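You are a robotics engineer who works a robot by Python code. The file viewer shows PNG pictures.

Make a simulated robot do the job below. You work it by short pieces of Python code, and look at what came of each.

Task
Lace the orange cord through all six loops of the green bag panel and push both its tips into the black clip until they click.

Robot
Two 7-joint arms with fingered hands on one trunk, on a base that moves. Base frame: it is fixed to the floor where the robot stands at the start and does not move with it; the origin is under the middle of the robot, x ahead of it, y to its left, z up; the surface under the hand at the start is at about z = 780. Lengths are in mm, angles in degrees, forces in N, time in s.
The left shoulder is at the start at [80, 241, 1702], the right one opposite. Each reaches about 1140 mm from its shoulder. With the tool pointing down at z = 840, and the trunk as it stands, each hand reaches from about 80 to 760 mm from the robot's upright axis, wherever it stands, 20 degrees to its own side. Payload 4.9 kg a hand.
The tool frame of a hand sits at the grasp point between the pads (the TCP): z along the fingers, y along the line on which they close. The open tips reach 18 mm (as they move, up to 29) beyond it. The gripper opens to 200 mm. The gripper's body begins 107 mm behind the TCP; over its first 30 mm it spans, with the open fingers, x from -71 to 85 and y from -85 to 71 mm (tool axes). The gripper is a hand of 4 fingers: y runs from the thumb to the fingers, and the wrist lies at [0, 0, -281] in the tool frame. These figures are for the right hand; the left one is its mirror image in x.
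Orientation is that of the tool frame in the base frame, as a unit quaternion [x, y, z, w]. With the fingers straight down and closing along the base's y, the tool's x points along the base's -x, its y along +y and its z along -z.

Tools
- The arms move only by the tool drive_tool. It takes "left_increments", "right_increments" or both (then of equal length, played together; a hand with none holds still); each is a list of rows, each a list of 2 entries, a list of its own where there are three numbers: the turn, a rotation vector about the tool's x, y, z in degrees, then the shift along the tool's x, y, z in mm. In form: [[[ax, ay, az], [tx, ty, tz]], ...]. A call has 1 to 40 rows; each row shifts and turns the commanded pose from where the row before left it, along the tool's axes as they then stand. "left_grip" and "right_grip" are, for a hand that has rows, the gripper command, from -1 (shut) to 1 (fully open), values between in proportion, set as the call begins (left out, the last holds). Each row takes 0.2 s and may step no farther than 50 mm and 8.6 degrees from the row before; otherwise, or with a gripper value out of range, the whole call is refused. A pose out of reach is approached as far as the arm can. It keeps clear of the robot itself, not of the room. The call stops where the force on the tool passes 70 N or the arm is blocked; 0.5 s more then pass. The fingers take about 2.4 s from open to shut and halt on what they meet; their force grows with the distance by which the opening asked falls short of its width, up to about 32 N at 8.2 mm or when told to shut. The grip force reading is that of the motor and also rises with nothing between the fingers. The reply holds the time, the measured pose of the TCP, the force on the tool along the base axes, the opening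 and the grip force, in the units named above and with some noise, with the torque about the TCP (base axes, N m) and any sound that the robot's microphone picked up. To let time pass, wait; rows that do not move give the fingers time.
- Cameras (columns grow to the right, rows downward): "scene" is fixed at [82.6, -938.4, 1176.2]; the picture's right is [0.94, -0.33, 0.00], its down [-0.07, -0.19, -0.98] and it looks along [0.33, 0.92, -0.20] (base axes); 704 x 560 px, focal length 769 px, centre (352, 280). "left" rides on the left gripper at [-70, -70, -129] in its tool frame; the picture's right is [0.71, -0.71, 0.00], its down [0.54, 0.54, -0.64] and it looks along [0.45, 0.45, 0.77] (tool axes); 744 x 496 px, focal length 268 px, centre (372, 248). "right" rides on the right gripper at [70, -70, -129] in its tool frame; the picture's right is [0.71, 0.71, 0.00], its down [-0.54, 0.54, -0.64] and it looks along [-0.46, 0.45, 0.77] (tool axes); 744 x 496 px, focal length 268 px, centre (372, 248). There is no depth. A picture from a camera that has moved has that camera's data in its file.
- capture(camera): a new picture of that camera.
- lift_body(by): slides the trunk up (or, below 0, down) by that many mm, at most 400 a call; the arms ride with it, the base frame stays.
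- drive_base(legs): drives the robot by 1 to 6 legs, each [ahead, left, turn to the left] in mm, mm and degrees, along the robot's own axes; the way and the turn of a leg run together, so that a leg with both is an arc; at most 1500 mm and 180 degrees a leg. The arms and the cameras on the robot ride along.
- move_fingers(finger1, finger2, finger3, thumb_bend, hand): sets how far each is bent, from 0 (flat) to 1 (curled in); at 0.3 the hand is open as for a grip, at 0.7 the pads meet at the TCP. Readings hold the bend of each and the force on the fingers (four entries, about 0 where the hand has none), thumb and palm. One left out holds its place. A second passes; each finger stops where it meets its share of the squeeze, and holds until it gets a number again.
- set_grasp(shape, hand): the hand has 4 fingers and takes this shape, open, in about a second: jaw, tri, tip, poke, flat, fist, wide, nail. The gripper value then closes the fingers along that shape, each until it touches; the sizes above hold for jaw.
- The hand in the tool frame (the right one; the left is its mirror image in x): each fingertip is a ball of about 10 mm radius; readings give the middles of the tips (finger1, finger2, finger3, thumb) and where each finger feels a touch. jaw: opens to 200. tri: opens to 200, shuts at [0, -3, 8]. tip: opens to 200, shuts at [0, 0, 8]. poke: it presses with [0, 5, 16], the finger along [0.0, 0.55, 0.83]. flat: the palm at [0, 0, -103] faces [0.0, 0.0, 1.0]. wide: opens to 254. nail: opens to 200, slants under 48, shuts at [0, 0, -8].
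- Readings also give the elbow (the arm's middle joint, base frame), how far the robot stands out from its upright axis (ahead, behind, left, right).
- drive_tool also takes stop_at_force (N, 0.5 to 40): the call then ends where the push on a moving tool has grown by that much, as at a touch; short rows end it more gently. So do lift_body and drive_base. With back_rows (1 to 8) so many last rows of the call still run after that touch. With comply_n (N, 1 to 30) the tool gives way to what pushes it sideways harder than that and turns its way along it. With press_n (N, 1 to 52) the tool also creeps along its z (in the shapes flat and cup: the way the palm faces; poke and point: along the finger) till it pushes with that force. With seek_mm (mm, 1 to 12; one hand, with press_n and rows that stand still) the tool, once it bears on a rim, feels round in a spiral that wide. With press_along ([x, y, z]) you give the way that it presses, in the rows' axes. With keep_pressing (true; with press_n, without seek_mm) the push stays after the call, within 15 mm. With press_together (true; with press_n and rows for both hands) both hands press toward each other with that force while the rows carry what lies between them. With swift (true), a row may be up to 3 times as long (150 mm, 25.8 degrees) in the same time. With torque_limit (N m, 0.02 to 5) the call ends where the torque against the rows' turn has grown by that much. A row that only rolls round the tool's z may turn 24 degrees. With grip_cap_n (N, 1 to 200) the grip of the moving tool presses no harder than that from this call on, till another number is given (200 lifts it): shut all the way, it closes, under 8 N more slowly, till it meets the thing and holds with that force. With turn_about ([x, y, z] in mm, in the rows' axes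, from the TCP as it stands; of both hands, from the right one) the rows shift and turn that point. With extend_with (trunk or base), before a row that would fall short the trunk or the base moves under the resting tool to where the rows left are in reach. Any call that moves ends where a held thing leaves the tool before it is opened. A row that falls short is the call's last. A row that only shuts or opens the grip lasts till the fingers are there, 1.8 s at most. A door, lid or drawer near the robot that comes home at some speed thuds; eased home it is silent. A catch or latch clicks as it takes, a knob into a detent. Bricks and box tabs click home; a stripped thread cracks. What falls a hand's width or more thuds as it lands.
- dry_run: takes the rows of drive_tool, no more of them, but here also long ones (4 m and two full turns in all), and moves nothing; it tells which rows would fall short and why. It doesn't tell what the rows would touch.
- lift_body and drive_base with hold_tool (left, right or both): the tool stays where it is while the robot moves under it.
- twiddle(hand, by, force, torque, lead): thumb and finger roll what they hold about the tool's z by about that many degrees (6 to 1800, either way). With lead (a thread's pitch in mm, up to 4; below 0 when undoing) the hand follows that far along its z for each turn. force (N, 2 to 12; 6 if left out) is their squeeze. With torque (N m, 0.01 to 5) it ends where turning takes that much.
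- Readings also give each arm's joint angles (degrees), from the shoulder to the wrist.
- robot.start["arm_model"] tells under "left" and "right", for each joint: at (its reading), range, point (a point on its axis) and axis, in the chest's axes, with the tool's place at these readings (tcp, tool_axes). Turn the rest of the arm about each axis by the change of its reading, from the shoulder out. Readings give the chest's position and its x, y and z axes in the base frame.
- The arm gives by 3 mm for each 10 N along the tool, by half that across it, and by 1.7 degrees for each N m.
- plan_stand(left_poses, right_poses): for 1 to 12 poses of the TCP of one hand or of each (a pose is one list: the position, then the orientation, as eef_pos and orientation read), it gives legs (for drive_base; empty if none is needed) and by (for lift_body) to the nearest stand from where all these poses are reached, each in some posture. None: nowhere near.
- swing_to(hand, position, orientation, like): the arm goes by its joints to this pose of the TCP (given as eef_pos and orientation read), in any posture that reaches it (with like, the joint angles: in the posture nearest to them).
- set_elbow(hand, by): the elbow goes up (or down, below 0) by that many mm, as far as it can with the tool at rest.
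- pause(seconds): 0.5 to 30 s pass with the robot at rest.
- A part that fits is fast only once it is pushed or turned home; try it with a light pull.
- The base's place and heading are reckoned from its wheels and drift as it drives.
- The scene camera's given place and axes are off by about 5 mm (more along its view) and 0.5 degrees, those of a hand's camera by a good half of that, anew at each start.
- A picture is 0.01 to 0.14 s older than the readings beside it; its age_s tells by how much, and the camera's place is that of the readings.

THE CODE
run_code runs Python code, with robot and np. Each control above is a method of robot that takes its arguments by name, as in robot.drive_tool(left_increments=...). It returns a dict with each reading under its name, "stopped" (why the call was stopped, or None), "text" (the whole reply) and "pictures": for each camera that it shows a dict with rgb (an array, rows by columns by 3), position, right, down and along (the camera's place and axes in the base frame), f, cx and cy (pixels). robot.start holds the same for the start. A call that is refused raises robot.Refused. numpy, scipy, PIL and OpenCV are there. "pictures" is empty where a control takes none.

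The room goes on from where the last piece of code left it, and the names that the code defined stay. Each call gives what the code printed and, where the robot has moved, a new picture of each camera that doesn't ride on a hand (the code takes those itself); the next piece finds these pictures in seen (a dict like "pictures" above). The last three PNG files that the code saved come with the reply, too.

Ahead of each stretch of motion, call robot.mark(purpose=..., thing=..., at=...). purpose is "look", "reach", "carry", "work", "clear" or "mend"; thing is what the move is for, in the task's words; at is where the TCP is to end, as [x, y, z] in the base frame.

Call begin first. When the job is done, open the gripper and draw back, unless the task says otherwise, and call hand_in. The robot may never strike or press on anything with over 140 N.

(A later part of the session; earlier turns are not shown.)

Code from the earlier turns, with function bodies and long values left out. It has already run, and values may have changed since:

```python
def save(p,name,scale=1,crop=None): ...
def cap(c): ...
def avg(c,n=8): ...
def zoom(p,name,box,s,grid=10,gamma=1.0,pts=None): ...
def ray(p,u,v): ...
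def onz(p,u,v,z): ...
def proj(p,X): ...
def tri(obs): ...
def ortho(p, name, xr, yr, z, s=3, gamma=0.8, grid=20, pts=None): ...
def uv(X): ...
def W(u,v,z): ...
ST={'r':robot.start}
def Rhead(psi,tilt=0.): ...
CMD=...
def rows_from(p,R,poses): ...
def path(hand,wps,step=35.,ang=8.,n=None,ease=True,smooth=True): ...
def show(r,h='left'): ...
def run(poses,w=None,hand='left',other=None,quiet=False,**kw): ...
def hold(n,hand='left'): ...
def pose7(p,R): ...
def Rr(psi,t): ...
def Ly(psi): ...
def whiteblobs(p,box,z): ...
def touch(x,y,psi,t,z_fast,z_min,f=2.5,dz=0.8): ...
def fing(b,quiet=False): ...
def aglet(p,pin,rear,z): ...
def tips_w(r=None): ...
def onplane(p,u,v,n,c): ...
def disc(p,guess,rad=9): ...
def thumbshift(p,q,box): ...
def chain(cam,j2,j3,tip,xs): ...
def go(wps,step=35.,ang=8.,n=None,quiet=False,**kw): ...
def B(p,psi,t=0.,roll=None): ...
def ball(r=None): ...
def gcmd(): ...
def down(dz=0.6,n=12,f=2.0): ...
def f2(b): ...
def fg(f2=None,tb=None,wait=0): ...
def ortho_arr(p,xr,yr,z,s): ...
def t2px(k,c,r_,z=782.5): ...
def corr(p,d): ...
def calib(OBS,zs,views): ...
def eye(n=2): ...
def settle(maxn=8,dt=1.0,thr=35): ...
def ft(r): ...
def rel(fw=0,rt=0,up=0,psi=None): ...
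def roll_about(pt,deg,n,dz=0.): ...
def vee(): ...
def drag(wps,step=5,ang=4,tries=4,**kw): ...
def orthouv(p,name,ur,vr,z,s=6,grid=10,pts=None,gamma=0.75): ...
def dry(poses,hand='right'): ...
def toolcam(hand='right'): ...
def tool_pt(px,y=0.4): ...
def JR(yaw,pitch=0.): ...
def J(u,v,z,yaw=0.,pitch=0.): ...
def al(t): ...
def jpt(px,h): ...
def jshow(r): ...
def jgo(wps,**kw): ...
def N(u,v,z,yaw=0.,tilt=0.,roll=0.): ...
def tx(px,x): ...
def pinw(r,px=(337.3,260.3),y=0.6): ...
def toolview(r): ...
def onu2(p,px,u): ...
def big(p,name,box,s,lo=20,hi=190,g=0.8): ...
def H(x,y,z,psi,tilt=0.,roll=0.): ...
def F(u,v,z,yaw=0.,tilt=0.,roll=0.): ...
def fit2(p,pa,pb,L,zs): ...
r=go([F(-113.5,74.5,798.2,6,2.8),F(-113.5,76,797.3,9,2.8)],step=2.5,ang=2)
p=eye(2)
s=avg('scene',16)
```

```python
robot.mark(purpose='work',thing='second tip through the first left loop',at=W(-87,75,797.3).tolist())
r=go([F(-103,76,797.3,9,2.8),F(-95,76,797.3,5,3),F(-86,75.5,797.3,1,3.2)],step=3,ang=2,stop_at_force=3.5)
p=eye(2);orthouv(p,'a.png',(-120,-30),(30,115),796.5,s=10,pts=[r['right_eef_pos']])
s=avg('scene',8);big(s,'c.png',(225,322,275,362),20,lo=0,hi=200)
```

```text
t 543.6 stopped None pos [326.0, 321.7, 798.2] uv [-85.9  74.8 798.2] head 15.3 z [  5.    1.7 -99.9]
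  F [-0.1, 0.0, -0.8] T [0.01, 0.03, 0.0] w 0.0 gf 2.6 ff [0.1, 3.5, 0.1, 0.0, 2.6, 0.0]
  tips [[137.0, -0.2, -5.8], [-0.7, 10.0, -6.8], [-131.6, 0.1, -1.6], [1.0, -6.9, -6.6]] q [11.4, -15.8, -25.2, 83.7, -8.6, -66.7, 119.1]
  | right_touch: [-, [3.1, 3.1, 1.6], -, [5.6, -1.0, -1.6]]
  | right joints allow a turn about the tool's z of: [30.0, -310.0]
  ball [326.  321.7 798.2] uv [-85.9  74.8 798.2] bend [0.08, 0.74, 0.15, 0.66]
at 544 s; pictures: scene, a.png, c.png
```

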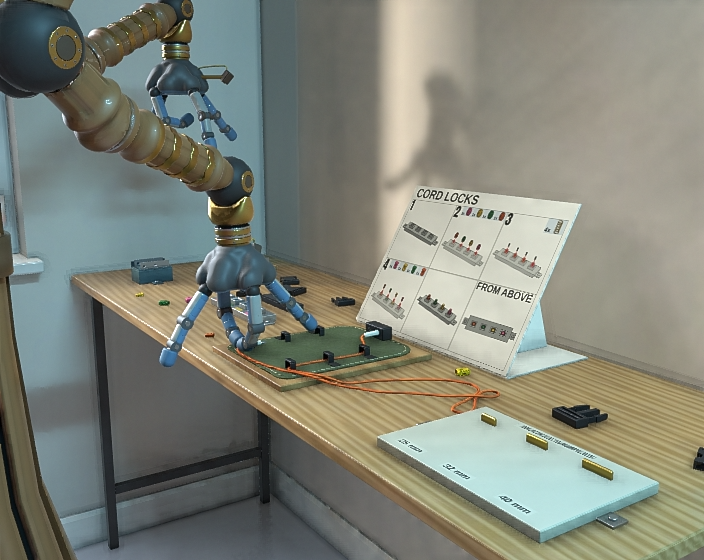

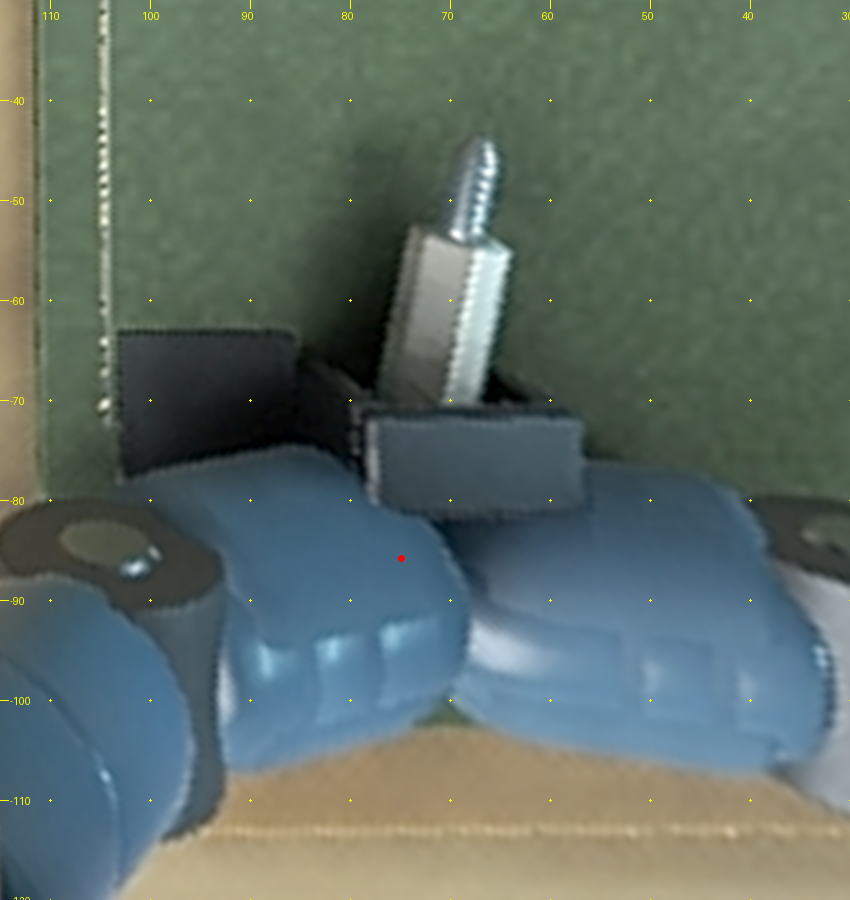

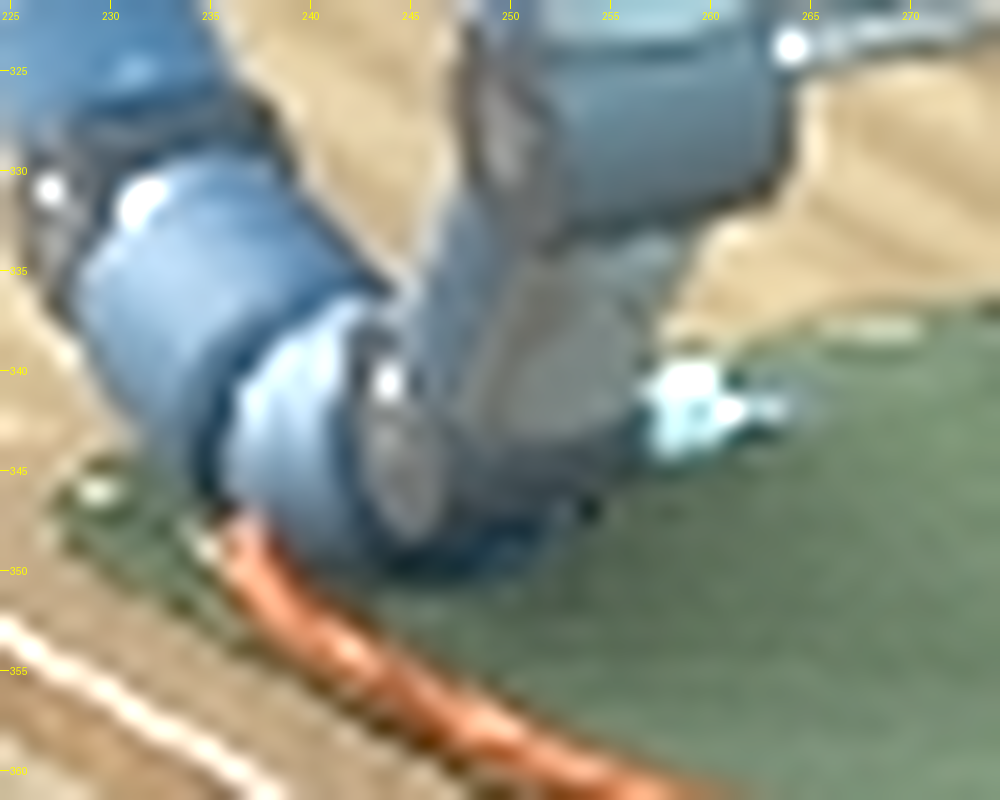

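```python
r=go([F(-83,75.5,797.3,1,3.2)],step=1.5,stop_at_force=3,quiet=True);print(r['right_force'],r.get('right_touch'))
robot.mark(purpose='reach',thing='second tip beyond the first left loop',at=W(-56,76,796).tolist())
r=run(hold(1,'right'),hand='right',w=17,quiet=True)
p0=uv(CMD['right'][0])
r=go([F(p0[0]-1,p0[1],812.5,2,3.2),F(-70,75,814,6,3.2),F(-55,75,812,9,3.2)],step=7,ang=4)
p=eye(2);orthouv(p,'a.png',(-120,-20),(25,125),796.5,s=9,pts=[r['right_eef_pos']]);save(p,'b.png',2)
```

```text
STOPPED stopped in row 2 (right hand): the force on the tool changed by as much as was asked; the commanded pose now lies on the row's line, as far along as the tool got
  ball [326.3 321.9 798. ] uv [-85.5  75.  798. ] bend [0.07, 0.74, 0.15, 0.66]
[-1.3, -0.7, -0.9] [None, [3.6, 2.9, 0.0], None, [6.2, -2.8, -1.9]]
t 547.8 stopped None pos [356.2, 330.8, 812.6] uv [-54.4  76.3 812.6] head 23.2 z [  5.5   1.9 -99.8]
  F [0.0, 0.4, -0.6] T [-0.01, 0.0, 0.02] w 17.7 gf 0.0 ff [0.1, 0.0, 0.0, 0.0, 0.0, 0.0]
  tips [[145.5, 0.0, -14.5], [-0.6, 18.4, -8.1], [-144.4, -0.2, -11.2], [0.4, -18.2, -7.7]] q [10.2, -13.2, -24.1, 84.2, -7.2, -68.9, 110.9]
  | right joints allow a turn about the tool's z of: [130.0, -290.0]
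  ball [356.2 330.8 812.6] uv [-54.4  76.3 812.6] bend [0.0, 0.72, 0.0, 0.61]
at 548 s; pictures: scene, a.png, b.png
```

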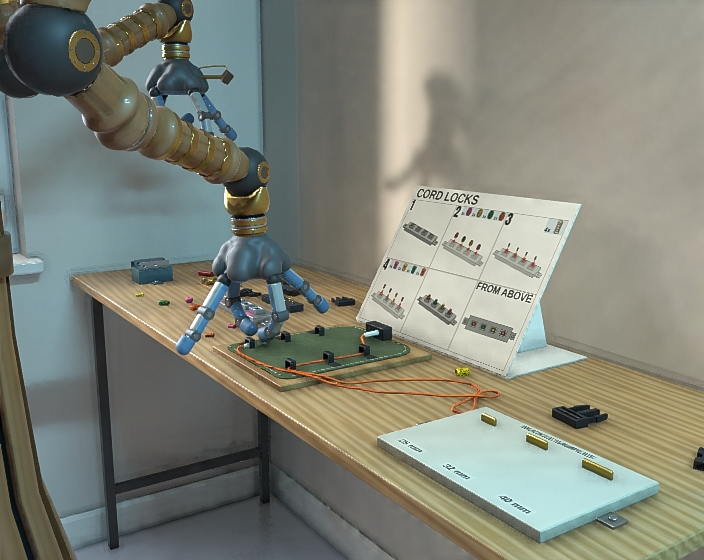

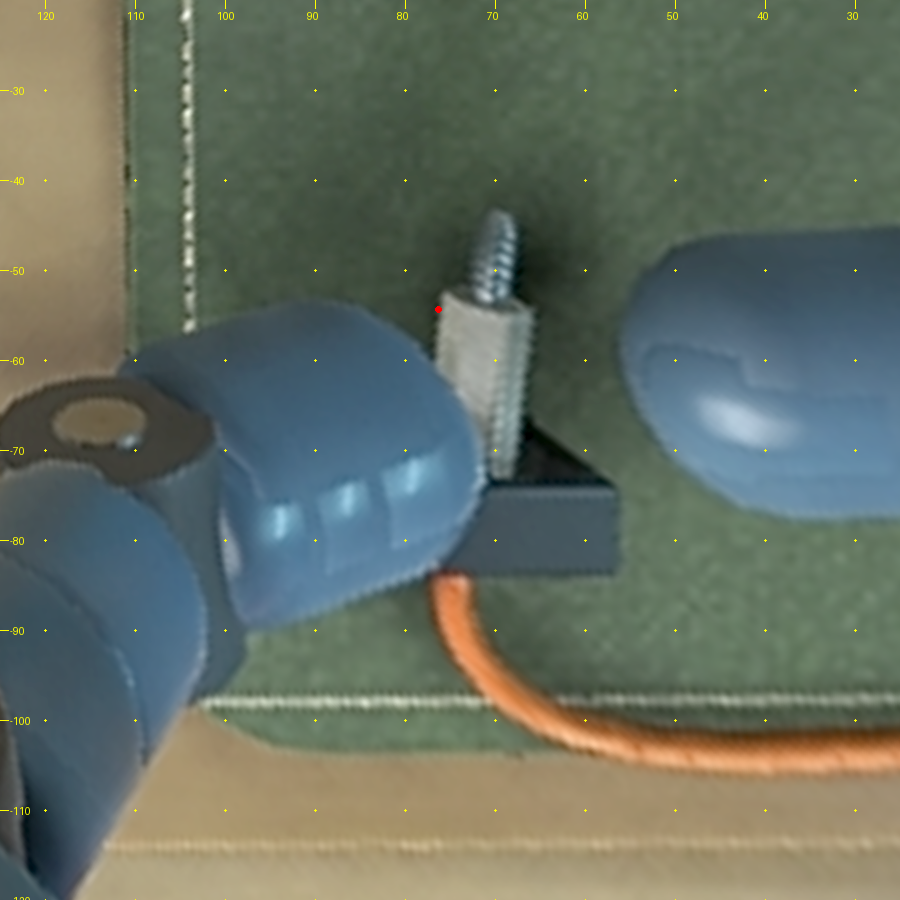

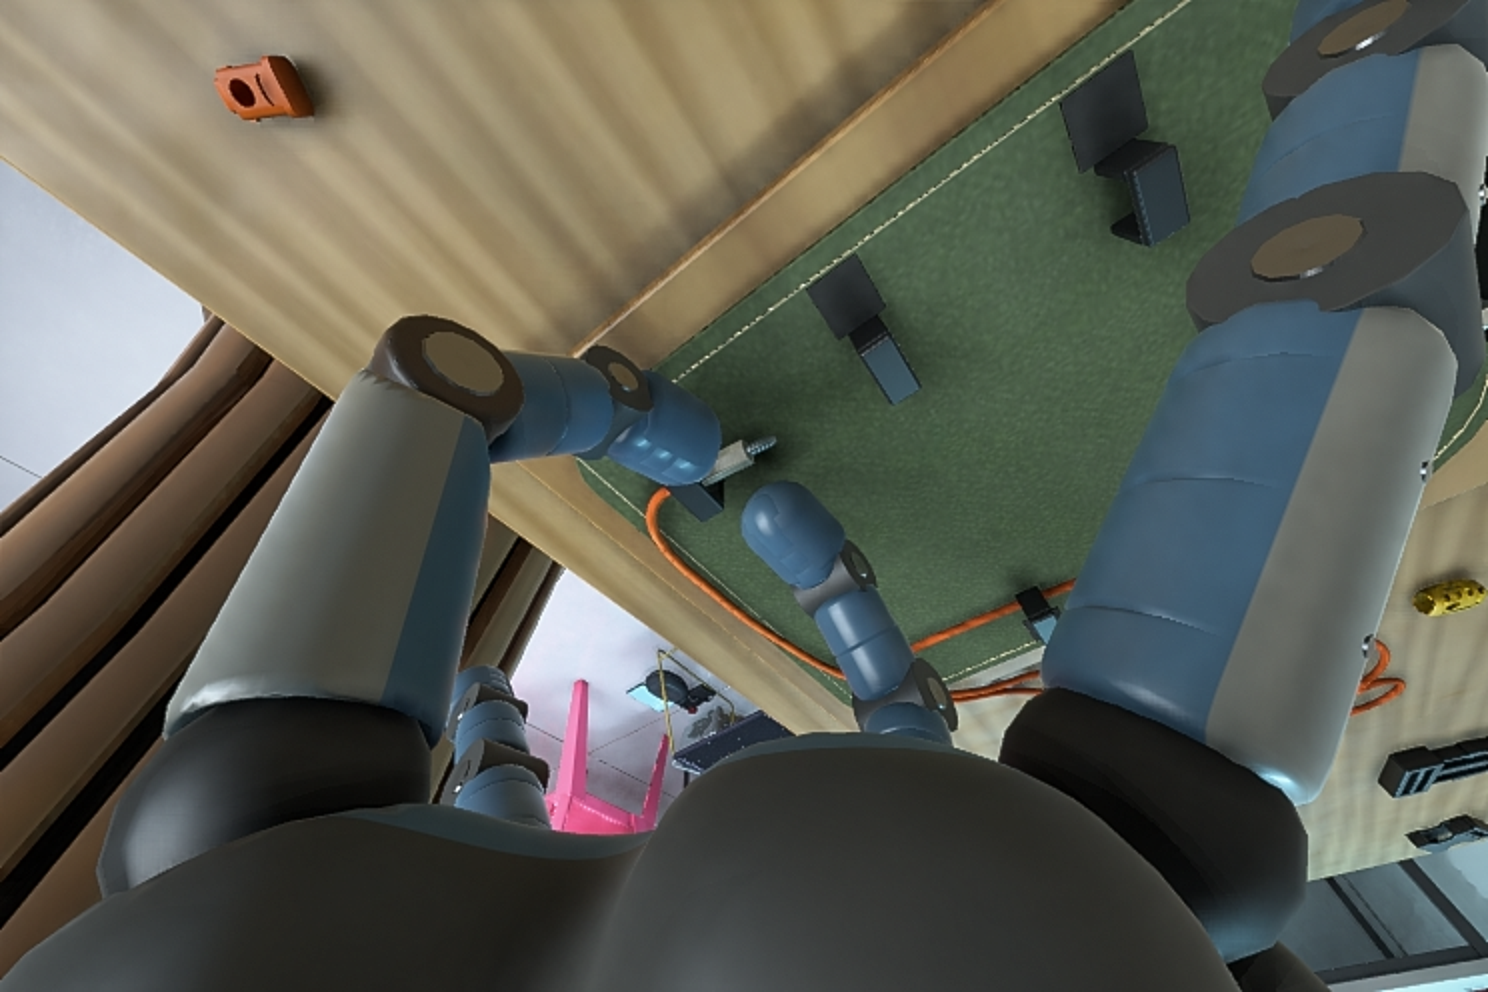

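```python
import inspect
p=eye(4); save(p,'a.png')
orthouv(p,'b.png',(-110,90),(20,130),800,s=5)
ps=avg('scene',4); save(ps,'c.png')
print(CMD['right'][0],uv(CMD['right'][0]))
show(ST['r'],'right')
```

```text
[355.9 329.4 812. ] [-55.  75. 812.]
t 547.8 stopped None pos [356.2, 330.8, 812.6] uv [-54.4  76.3 812.6] head 23.2 z [  5.5   1.9 -99.8]
  F [0.0, 0.4, -0.6] T [-0.01, 0.0, 0.02] w 17.7 gf 0.0 ff [0.1, 0.0, 0.0, 0.0, 0.0, 0.0]
  tips [[145.5, 0.0, -14.5], [-0.6, 18.4, -8.1], [-144.4, -0.2, -11.2], [0.4, -18.2, -7.7]] q [10.2, -13.2, -24.1, 84.2, -7.2, -68.9, 110.9]
  | right joints allow a turn about the tool's z of: [130.0, -290.0]
at 548 s; pictures: a.png, b.png, c.png
```

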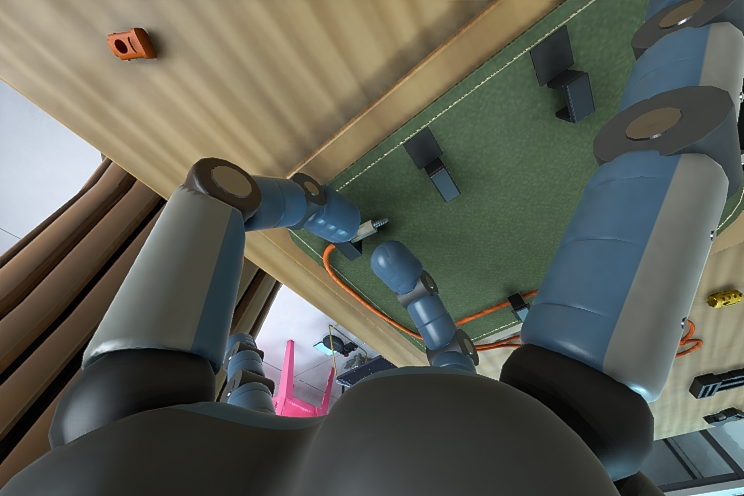

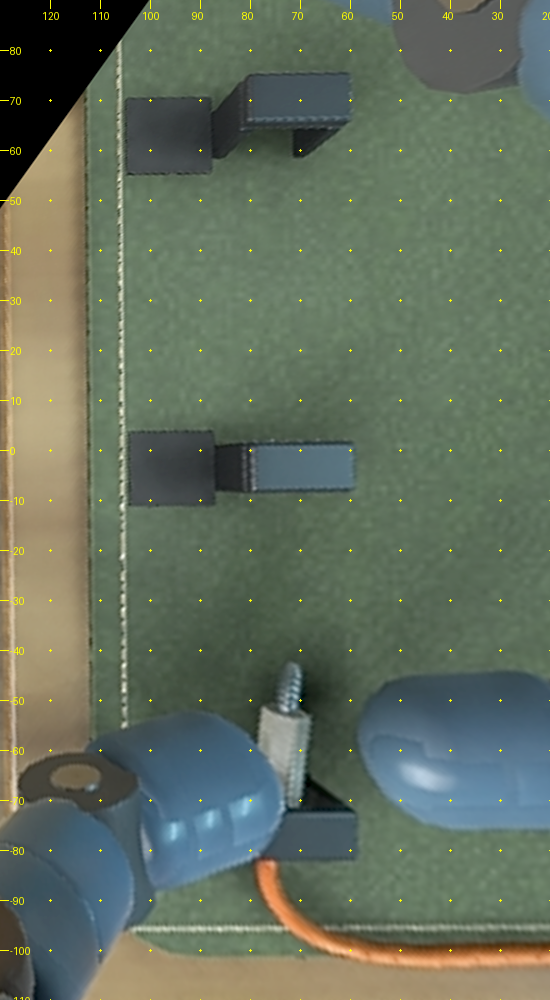

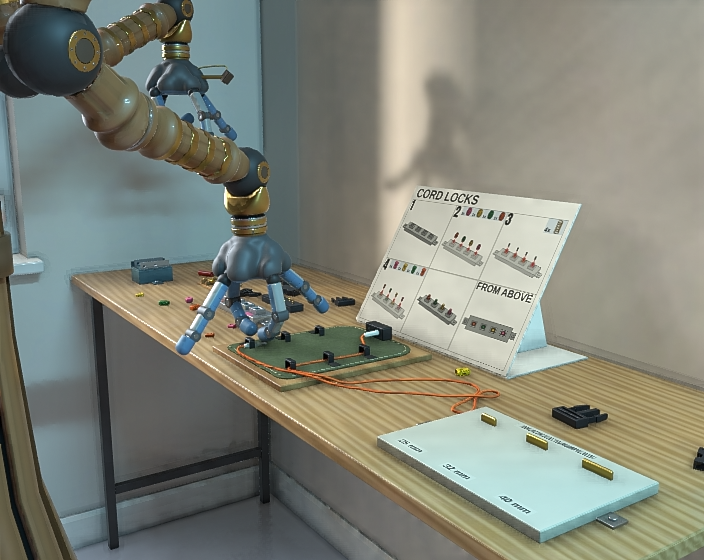

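```python
orthouv(p,'a.png',(-90,90),(45,115),806.5,s=6)
orthouv(p,'b.png',(-90,90),(45,115),792.5,s=6)
orthouv(p,'c.png',(-90,-30),(45,105),797,s=12)
```

```text
at 548 s; pictures: a.png, b.png, c.png
```

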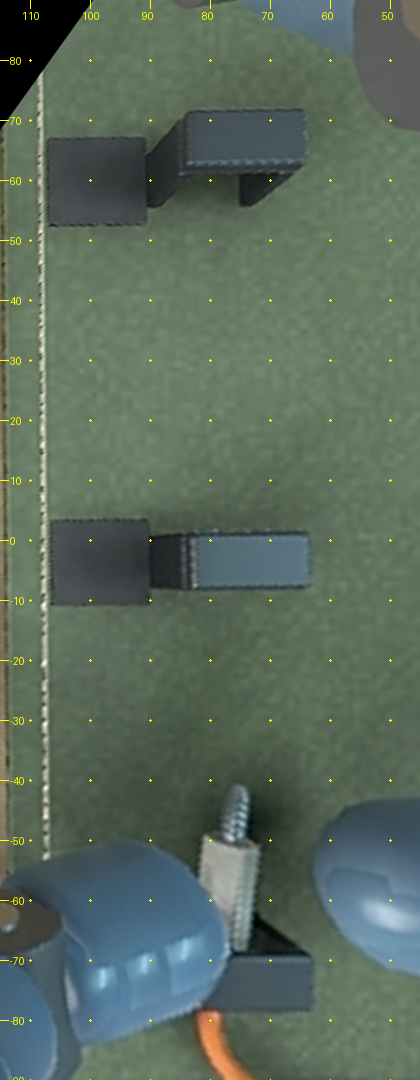

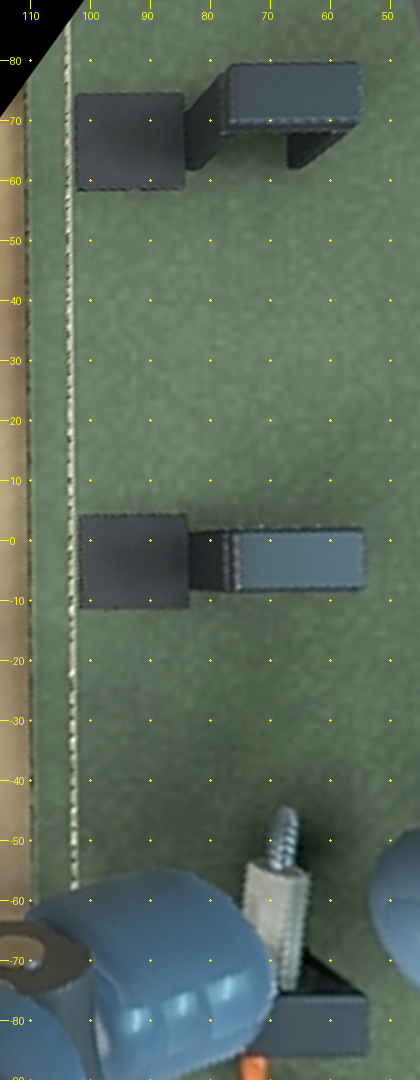

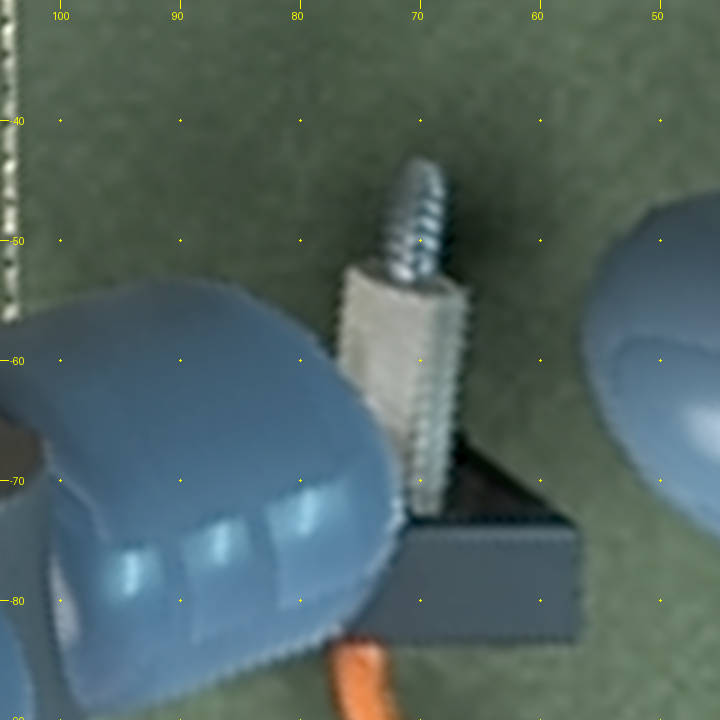

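```python
robot.mark(purpose='reach',thing='second tip of the orange cord, beyond the first left loop',at=W(-57,71,796).tolist())
r=go([F(-55.5,71.5,809,-5,3.2),F(-56.5,70.5,801,-9,3.2)],step=6,ang=6)
p=eye(3); orthouv(p,'a.png',(-90,20),(35,105),797,s=9,pts=[r['right_eef_pos']]); big(p,'b.png',(310,190,450,290),7)
```

```text
t 549.1 stopped None pos [356.4, 325.8, 801.1] uv [-55.4  71.4 801.1] head 5.0 z [  5.8   0.3 -99.8]
  F [0.4, -0.8, -0.3] T [0.01, 0.02, 0.0] w 17.7 gf 0.0 ff [0.0, 0.0, 0.0, 0.0, 0.1, 0.0]
  tips [[145.5, 0.0, -14.5], [-0.6, 18.4, -8.1], [-144.4, -0.2, -11.2], [0.4, -18.2, -7.7]] q [13.5, -12.9, -26.5, 82.0, -8.3, -67.7, 128.5]
  | right joints allow a turn about the tool's z of: [110.0, -310.0]
  ball [356.4 325.8 801.1] uv [-55.4  71.4 801.1] bend [0.0, 0.72, 0.0, 0.61]
at 549 s; pictures: scene, a.png, b.png
```

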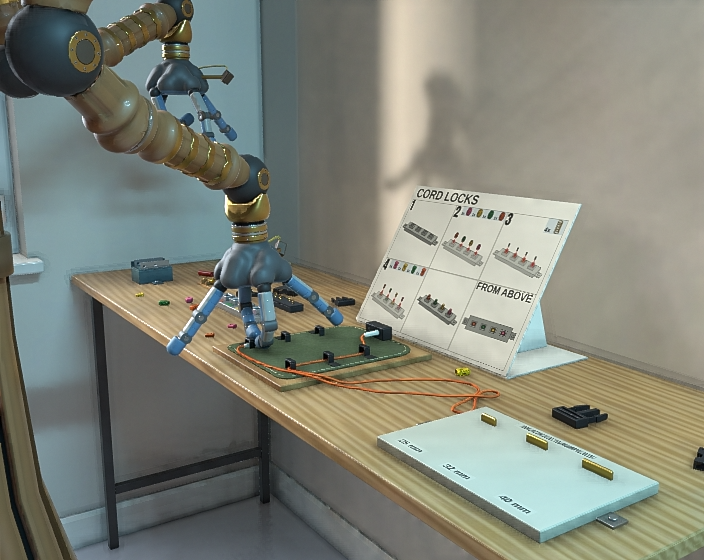

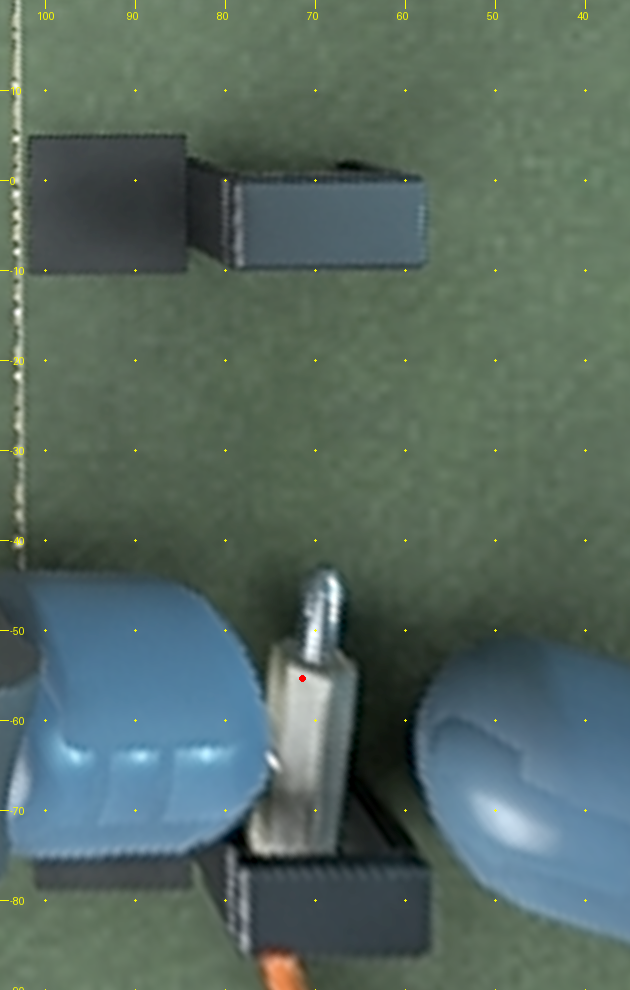

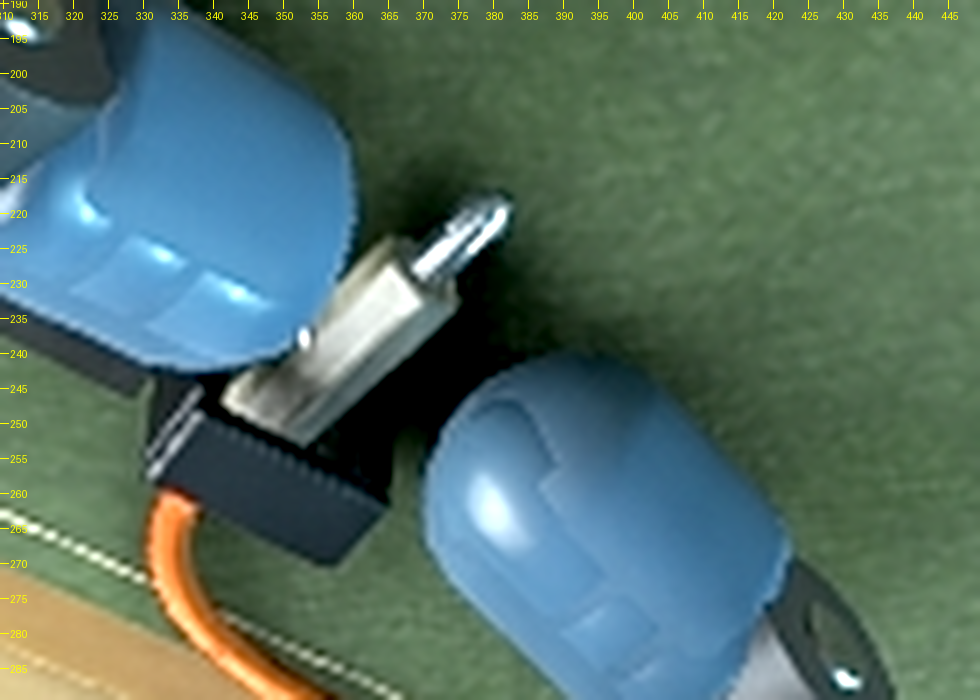

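```python
r=go([F(-57.5,69.7,795.5,-9,3.2)],step=3,ang=6)
r=run(hold(6,'right'),hand='right',w=0,grip_cap_n=2.8)
p=eye(3); orthouv(p,'a.png',(-90,20),(35,105),797,s=9,pts=[r['right_eef_pos']]); big(p,'b.png',(310,190,450,290),7)
print(np.round([uv(t) for t in tips_w()],1))
```

```text
t 549.8 stopped None pos [355.8, 322.5, 795.0] uv [-56.8  68.3 795. ] head 5.2 z [  5.8   0.3 -99.8]
  F [-0.6, 0.2, -0.1] T [-0.02, -0.02, -0.01] w 17.7 gf 0.1 ff [0.0, 0.0, 0.0, 0.1, 0.0, 0.0]
  tips [[145.5, 0.0, -14.5], [-0.6, 18.4, -8.1], [-144.4, -0.2, -11.2], [0.4, -18.2, -7.7]] q [13.5, -12.8, -26.3, 81.2, -8.2, -67.0, 128.3]
  | right joints allow a turn about the tool's z of: [110.0, -310.0]
  ball [355.8 322.5 795. ] uv [-56.8  68.3 795. ] bend [0.0, 0.72, 0.0, 0.61]
t 551.4 stopped None pos [355.0, 323.6, 796.8] uv [-57.3  69.6 796.8] head 5.2 z [  5.6   0.5 -99.8]
  F [0.6, 0.5, 1.0] T [-0.03, 0.01, -0.01] w 0.5 gf 3.0 ff [0.0, 3.5, 0.0, 0.1, 2.5, 0.0]
  tips [[134.1, -0.1, -4.4], [0.7, 10.4, -7.1], [-138.9, 0.0, -7.1], [-0.4, -10.6, -7.7]] q [13.5, -12.9, -26.3, 81.2, -8.3, -67.0, 128.4]
  | right_touch: [-, [-2.2, 4.5, -3.8], -, [0.3, -1.4, -4.4]]
  | right joints allow a turn about the tool's z of: [110.0, -310.0]
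[[  74.7   48.7  808.7]
 [ -58.6   59.3  803.9]
 [-194.6   91.4  796.1]
 [ -56.4   80.2  804.5]]
at 551 s; pictures: scene, a.png, b.png
```

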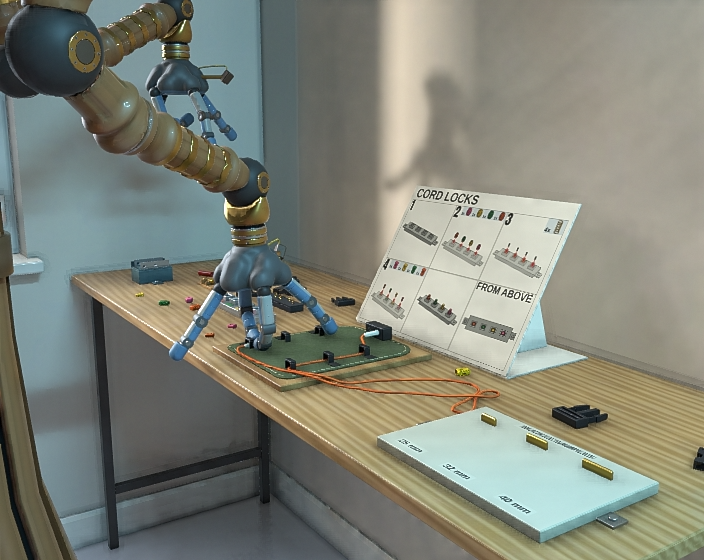

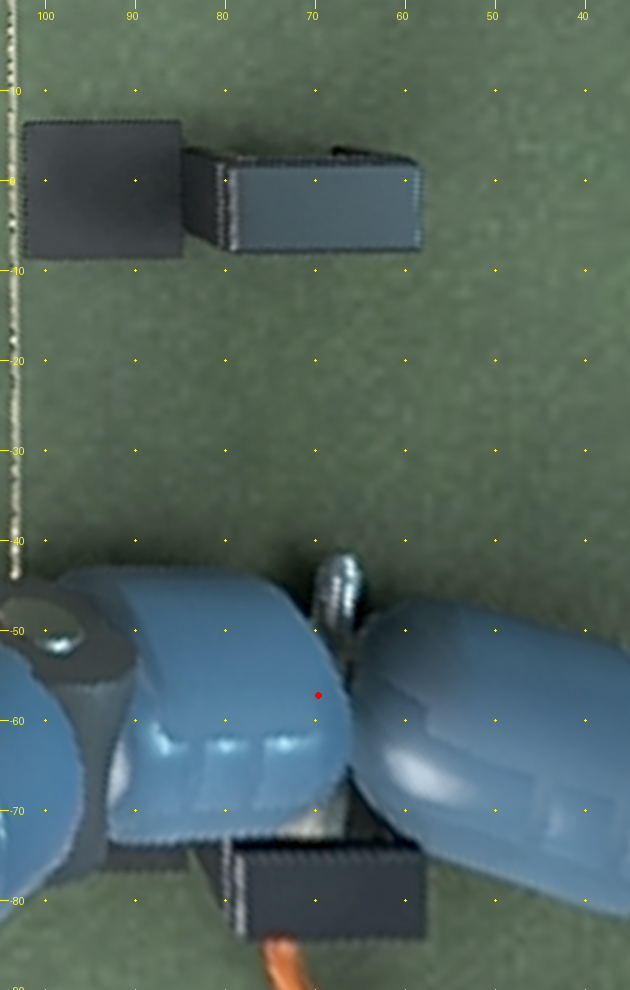

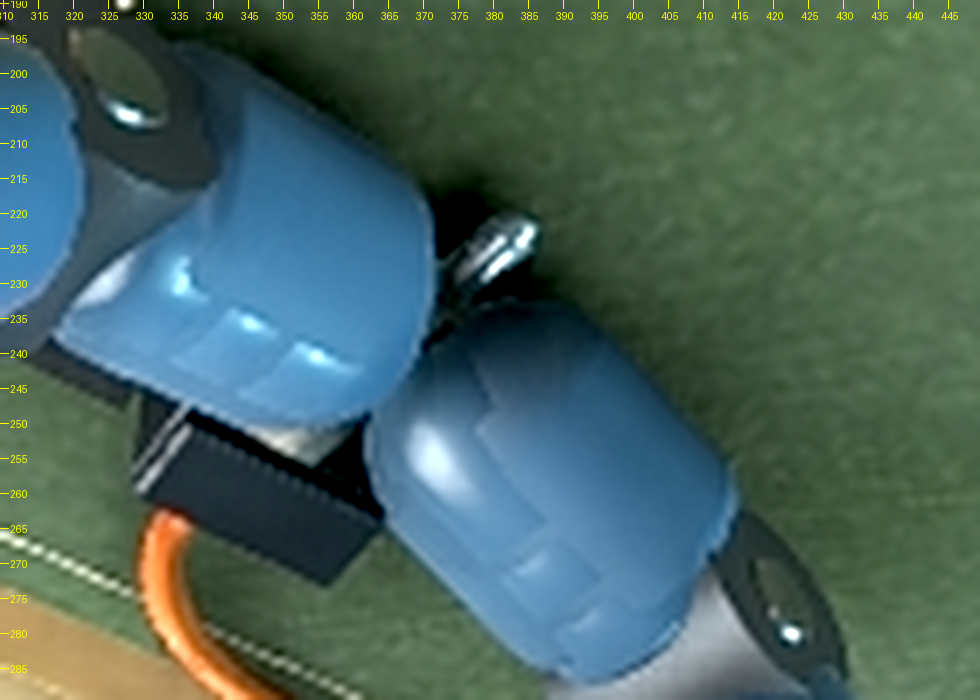

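```python
robot.mark(purpose='work',thing='pull the second tip through the first left loop to the second',at=W(-18.5,74,796).tolist())
r=go([F(-42,72,795.5,-8,3.0)],step=4,ang=6)
p=eye(3); orthouv(p,'a.png',(-90,20),(35,105),797,s=9,pts=[r['right_eef_pos']]); big(p,'b.png',(310,190,450,290),7)
print(np.round([uv(t) for t in tips_w()],1))
```

```text
t 552.8 stopped None pos [370.3, 329.7, 794.9] uv [-41.   71.7 794.9] head 5.6 z [  6.    0.3 -99.8]
  F [-0.1, -0.5, 2.1] T [0.0, -0.02, 0.0] w 0.4 gf 2.0 ff [0.1, 2.9, 0.0, 0.0, 2.3, 0.1]
  tips [[132.8, -0.5, -4.6], [-0.3, 10.9, -7.3], [-137.2, 0.4, -6.3], [-0.4, -10.6, -7.7]] q [13.5, -10.8, -26.9, 79.6, -7.4, -67.4, 128.3]
  | right_touch: [-, [-0.1, 3.7, -2.9], -, [-0.7, -1.8, -2.9]]
  | right joints allow a turn about the tool's z of: [50.0, -310.0]
  ball [370.3 329.7 794.9] uv [-41.   71.7 794.9] bend [0.14, 0.74, 0.08, 0.65]
[[  89.9   52.5  807.4]
 [ -43.3   61.1  802.2]
 [-176.8   91.8  793. ]
 [ -40.2   82.4  802.5]]
at 553 s; pictures: scene, a.png, b.png
```

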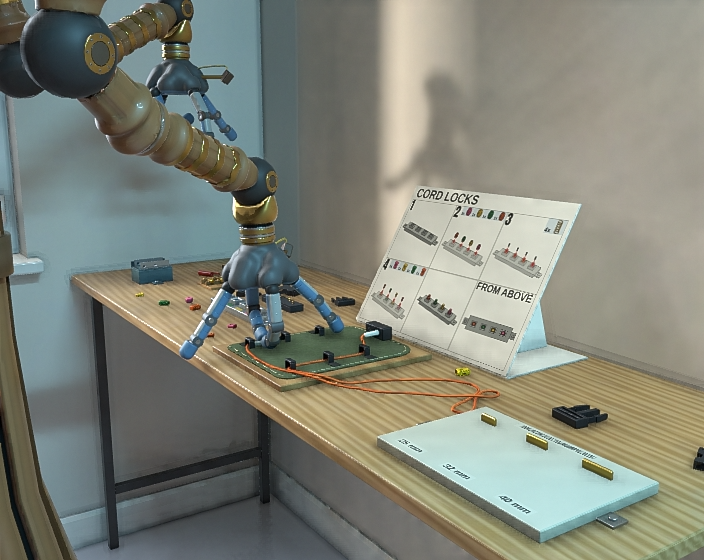

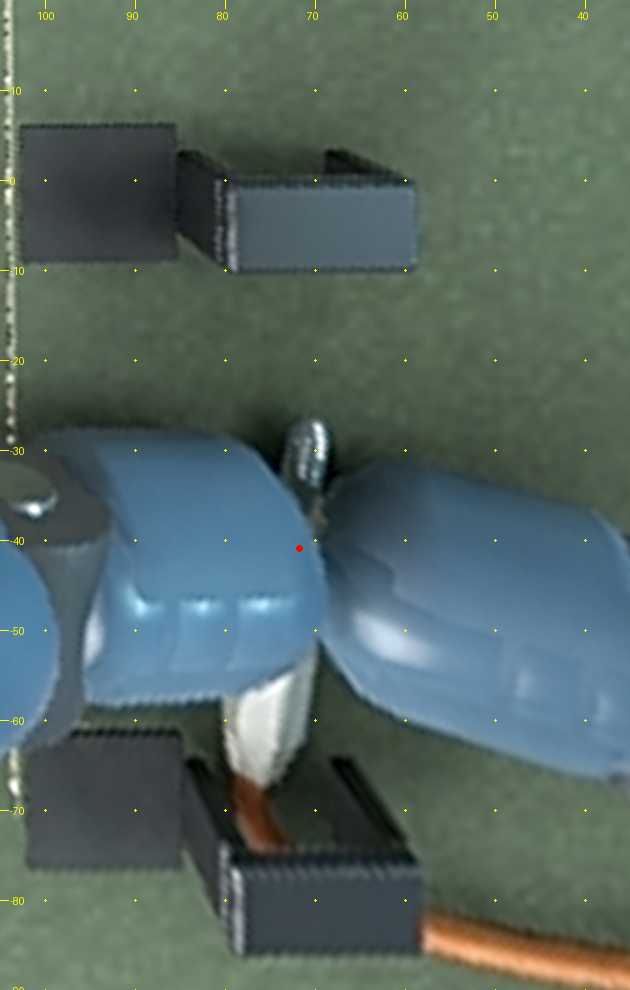

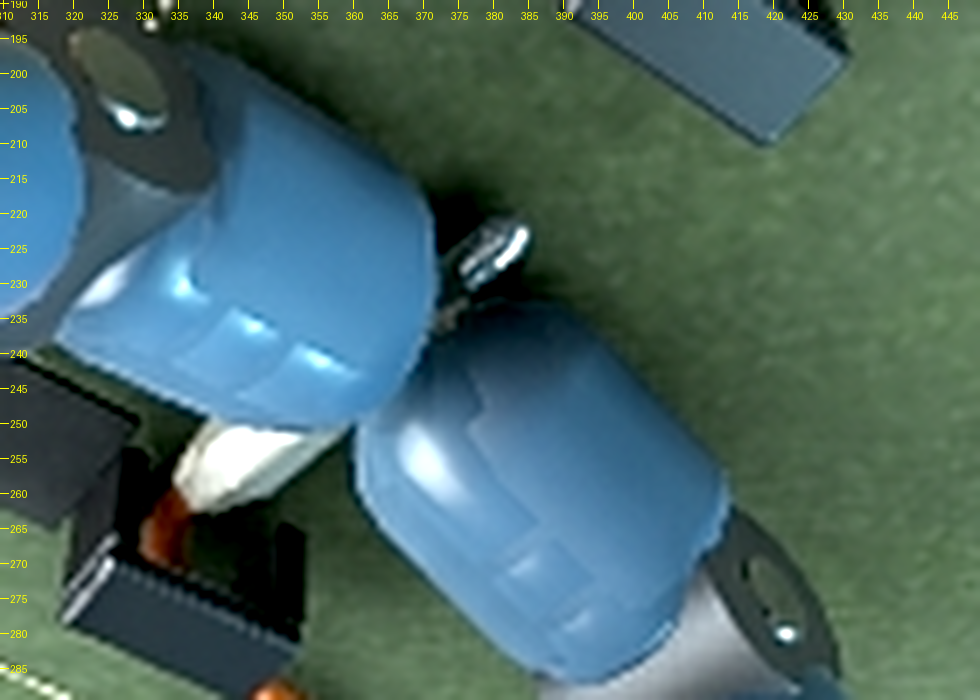

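```python
r=go([F(-20,74.5,796,-5,2.3)],step=5,ang=6)
p=eye(3); orthouv(p,'a.png',(-90,20),(35,105),797,s=9,pts=[r['right_eef_pos']]); big(p,'b.png',(310,190,450,290),7)
print(np.round([uv(t) for t in tips_w()],1))
```

```text
t 554.3 stopped None pos [390.7, 337.1, 795.3] uv [-19.4  73.9 795.3] head 8.8 z [  4.6   0.4 -99.9]
  F [-1.1, -0.8, 1.4] T [-0.01, 0.0, 0.0] w 0.4 gf 2.7 ff [0.0, 2.9, 0.0, 0.0, 2.7, 0.0]
  tips [[132.8, -0.5, -4.6], [-0.3, 10.9, -7.3], [-137.2, 0.4, -6.3], [-0.4, -10.6, -7.7]] q [13.1, -7.7, -27.1, 77.3, -5.6, -68.2, 125.2]
  | right_touch: [-, [0.0, 3.2, -2.5], -, [1.2, -2.6, -3.0]]
  | right joints allow a turn about the tool's z of: [50.0, -300.0]
  ball [390.7 337.1 795.3] uv [-19.4  73.9 795.3] bend [0.14, 0.74, 0.08, 0.65]
[[ 112.6   62.   806. ]
 [ -21.    63.1  802.6]
 [-156.1   86.4  795.3]
 [ -19.1   84.6  802.9]]
at 554 s; pictures: scene, a.png, b.png
```

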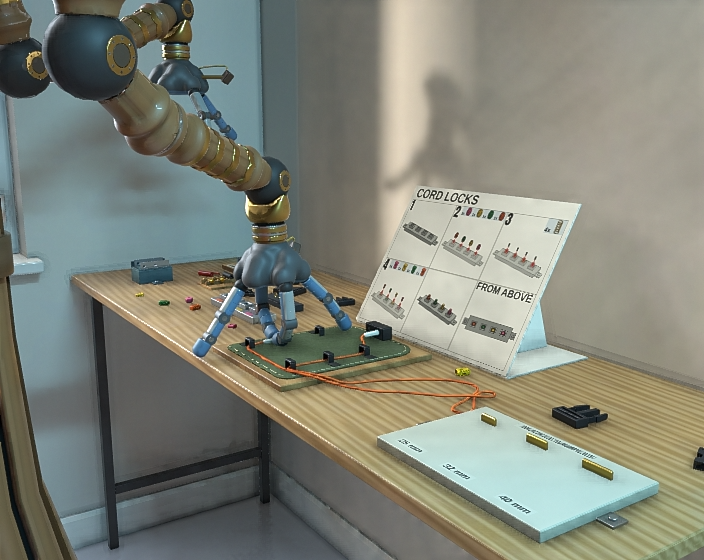

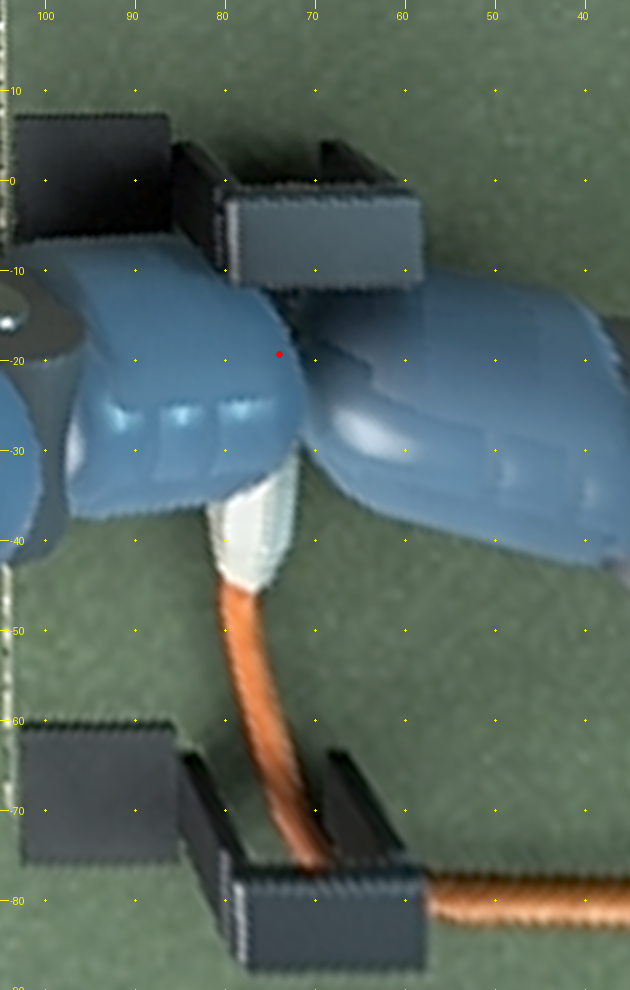

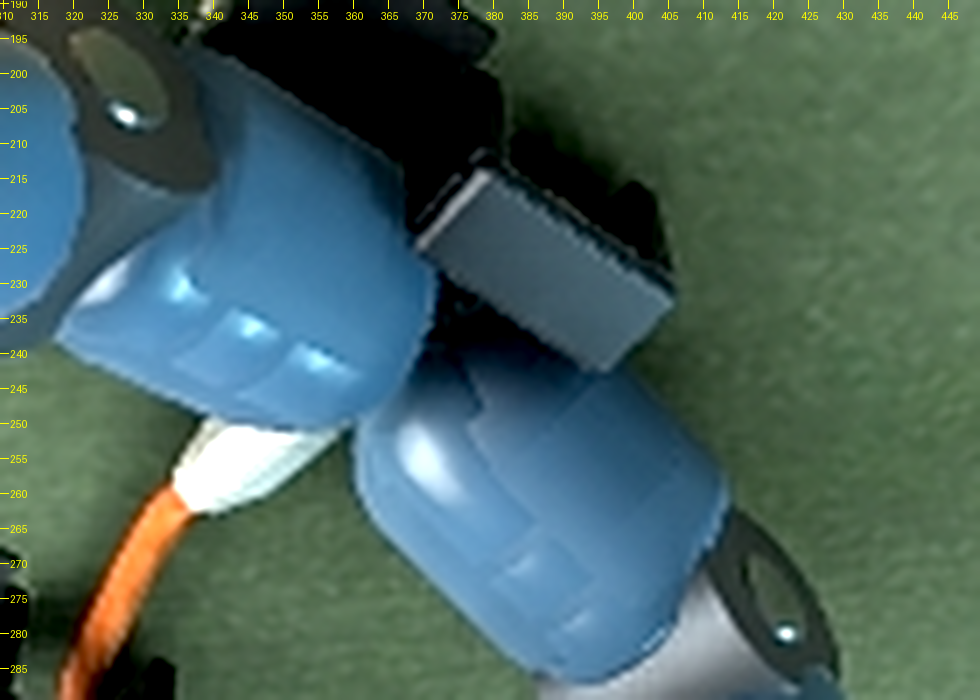

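```python
r=go([F(-16.5,75.5,796,-5,2.3)],step=2,ang=6,quiet=True)
print(r['right_force'],r['right_finger forces'])
r=run(hold(3,'right'),hand='right',w=12)
p=eye(3); orthouv(p,'a.png',(-90,20),(35,105),797,s=9,pts=[r['right_eef_pos']]); big(p,'b.png',(310,190,450,290),7)
print(np.round([uv(t) for t in tips_w()],1))
```

```text
ball [392.  340.1 797.2] uv [-17.4  76.5 797.2] bend [0.14, 0.74, 0.08, 0.65]
[-1.7, -0.5, 0.7] [0.1, 2.8, 0.0, 0.1, 4.0, 0.0]
t 556.8 stopped None pos [392.0, 340.1, 797.1] uv [-17.4  76.5 797.1] head 8.6 z [  4.8   0.6 -99.9]
  F [-0.1, -0.5, 0.9] T [-0.01, -0.03, -0.01] w 11.7 gf 0.1 ff [0.0, 0.0, 0.1, 0.0, 0.0, 0.1]
  tips [[146.1, 0.4, -13.1], [0.1, 15.7, -8.2], [-144.9, -0.6, -13.8], [-0.5, -15.4, -8.3]] q [13.1, -7.2, -27.3, 76.9, -5.3, -68.3, 125.5]
  | right joints allow a turn about the tool's z of: [50.0, -300.0]
[[ 127.2   62.   817.2]
 [ -19.2   60.9  805.3]
 [-162.    91.3  803.9]
 [ -16.8   91.9  805.3]]
at 557 s; pictures: scene, a.png, b.png
```

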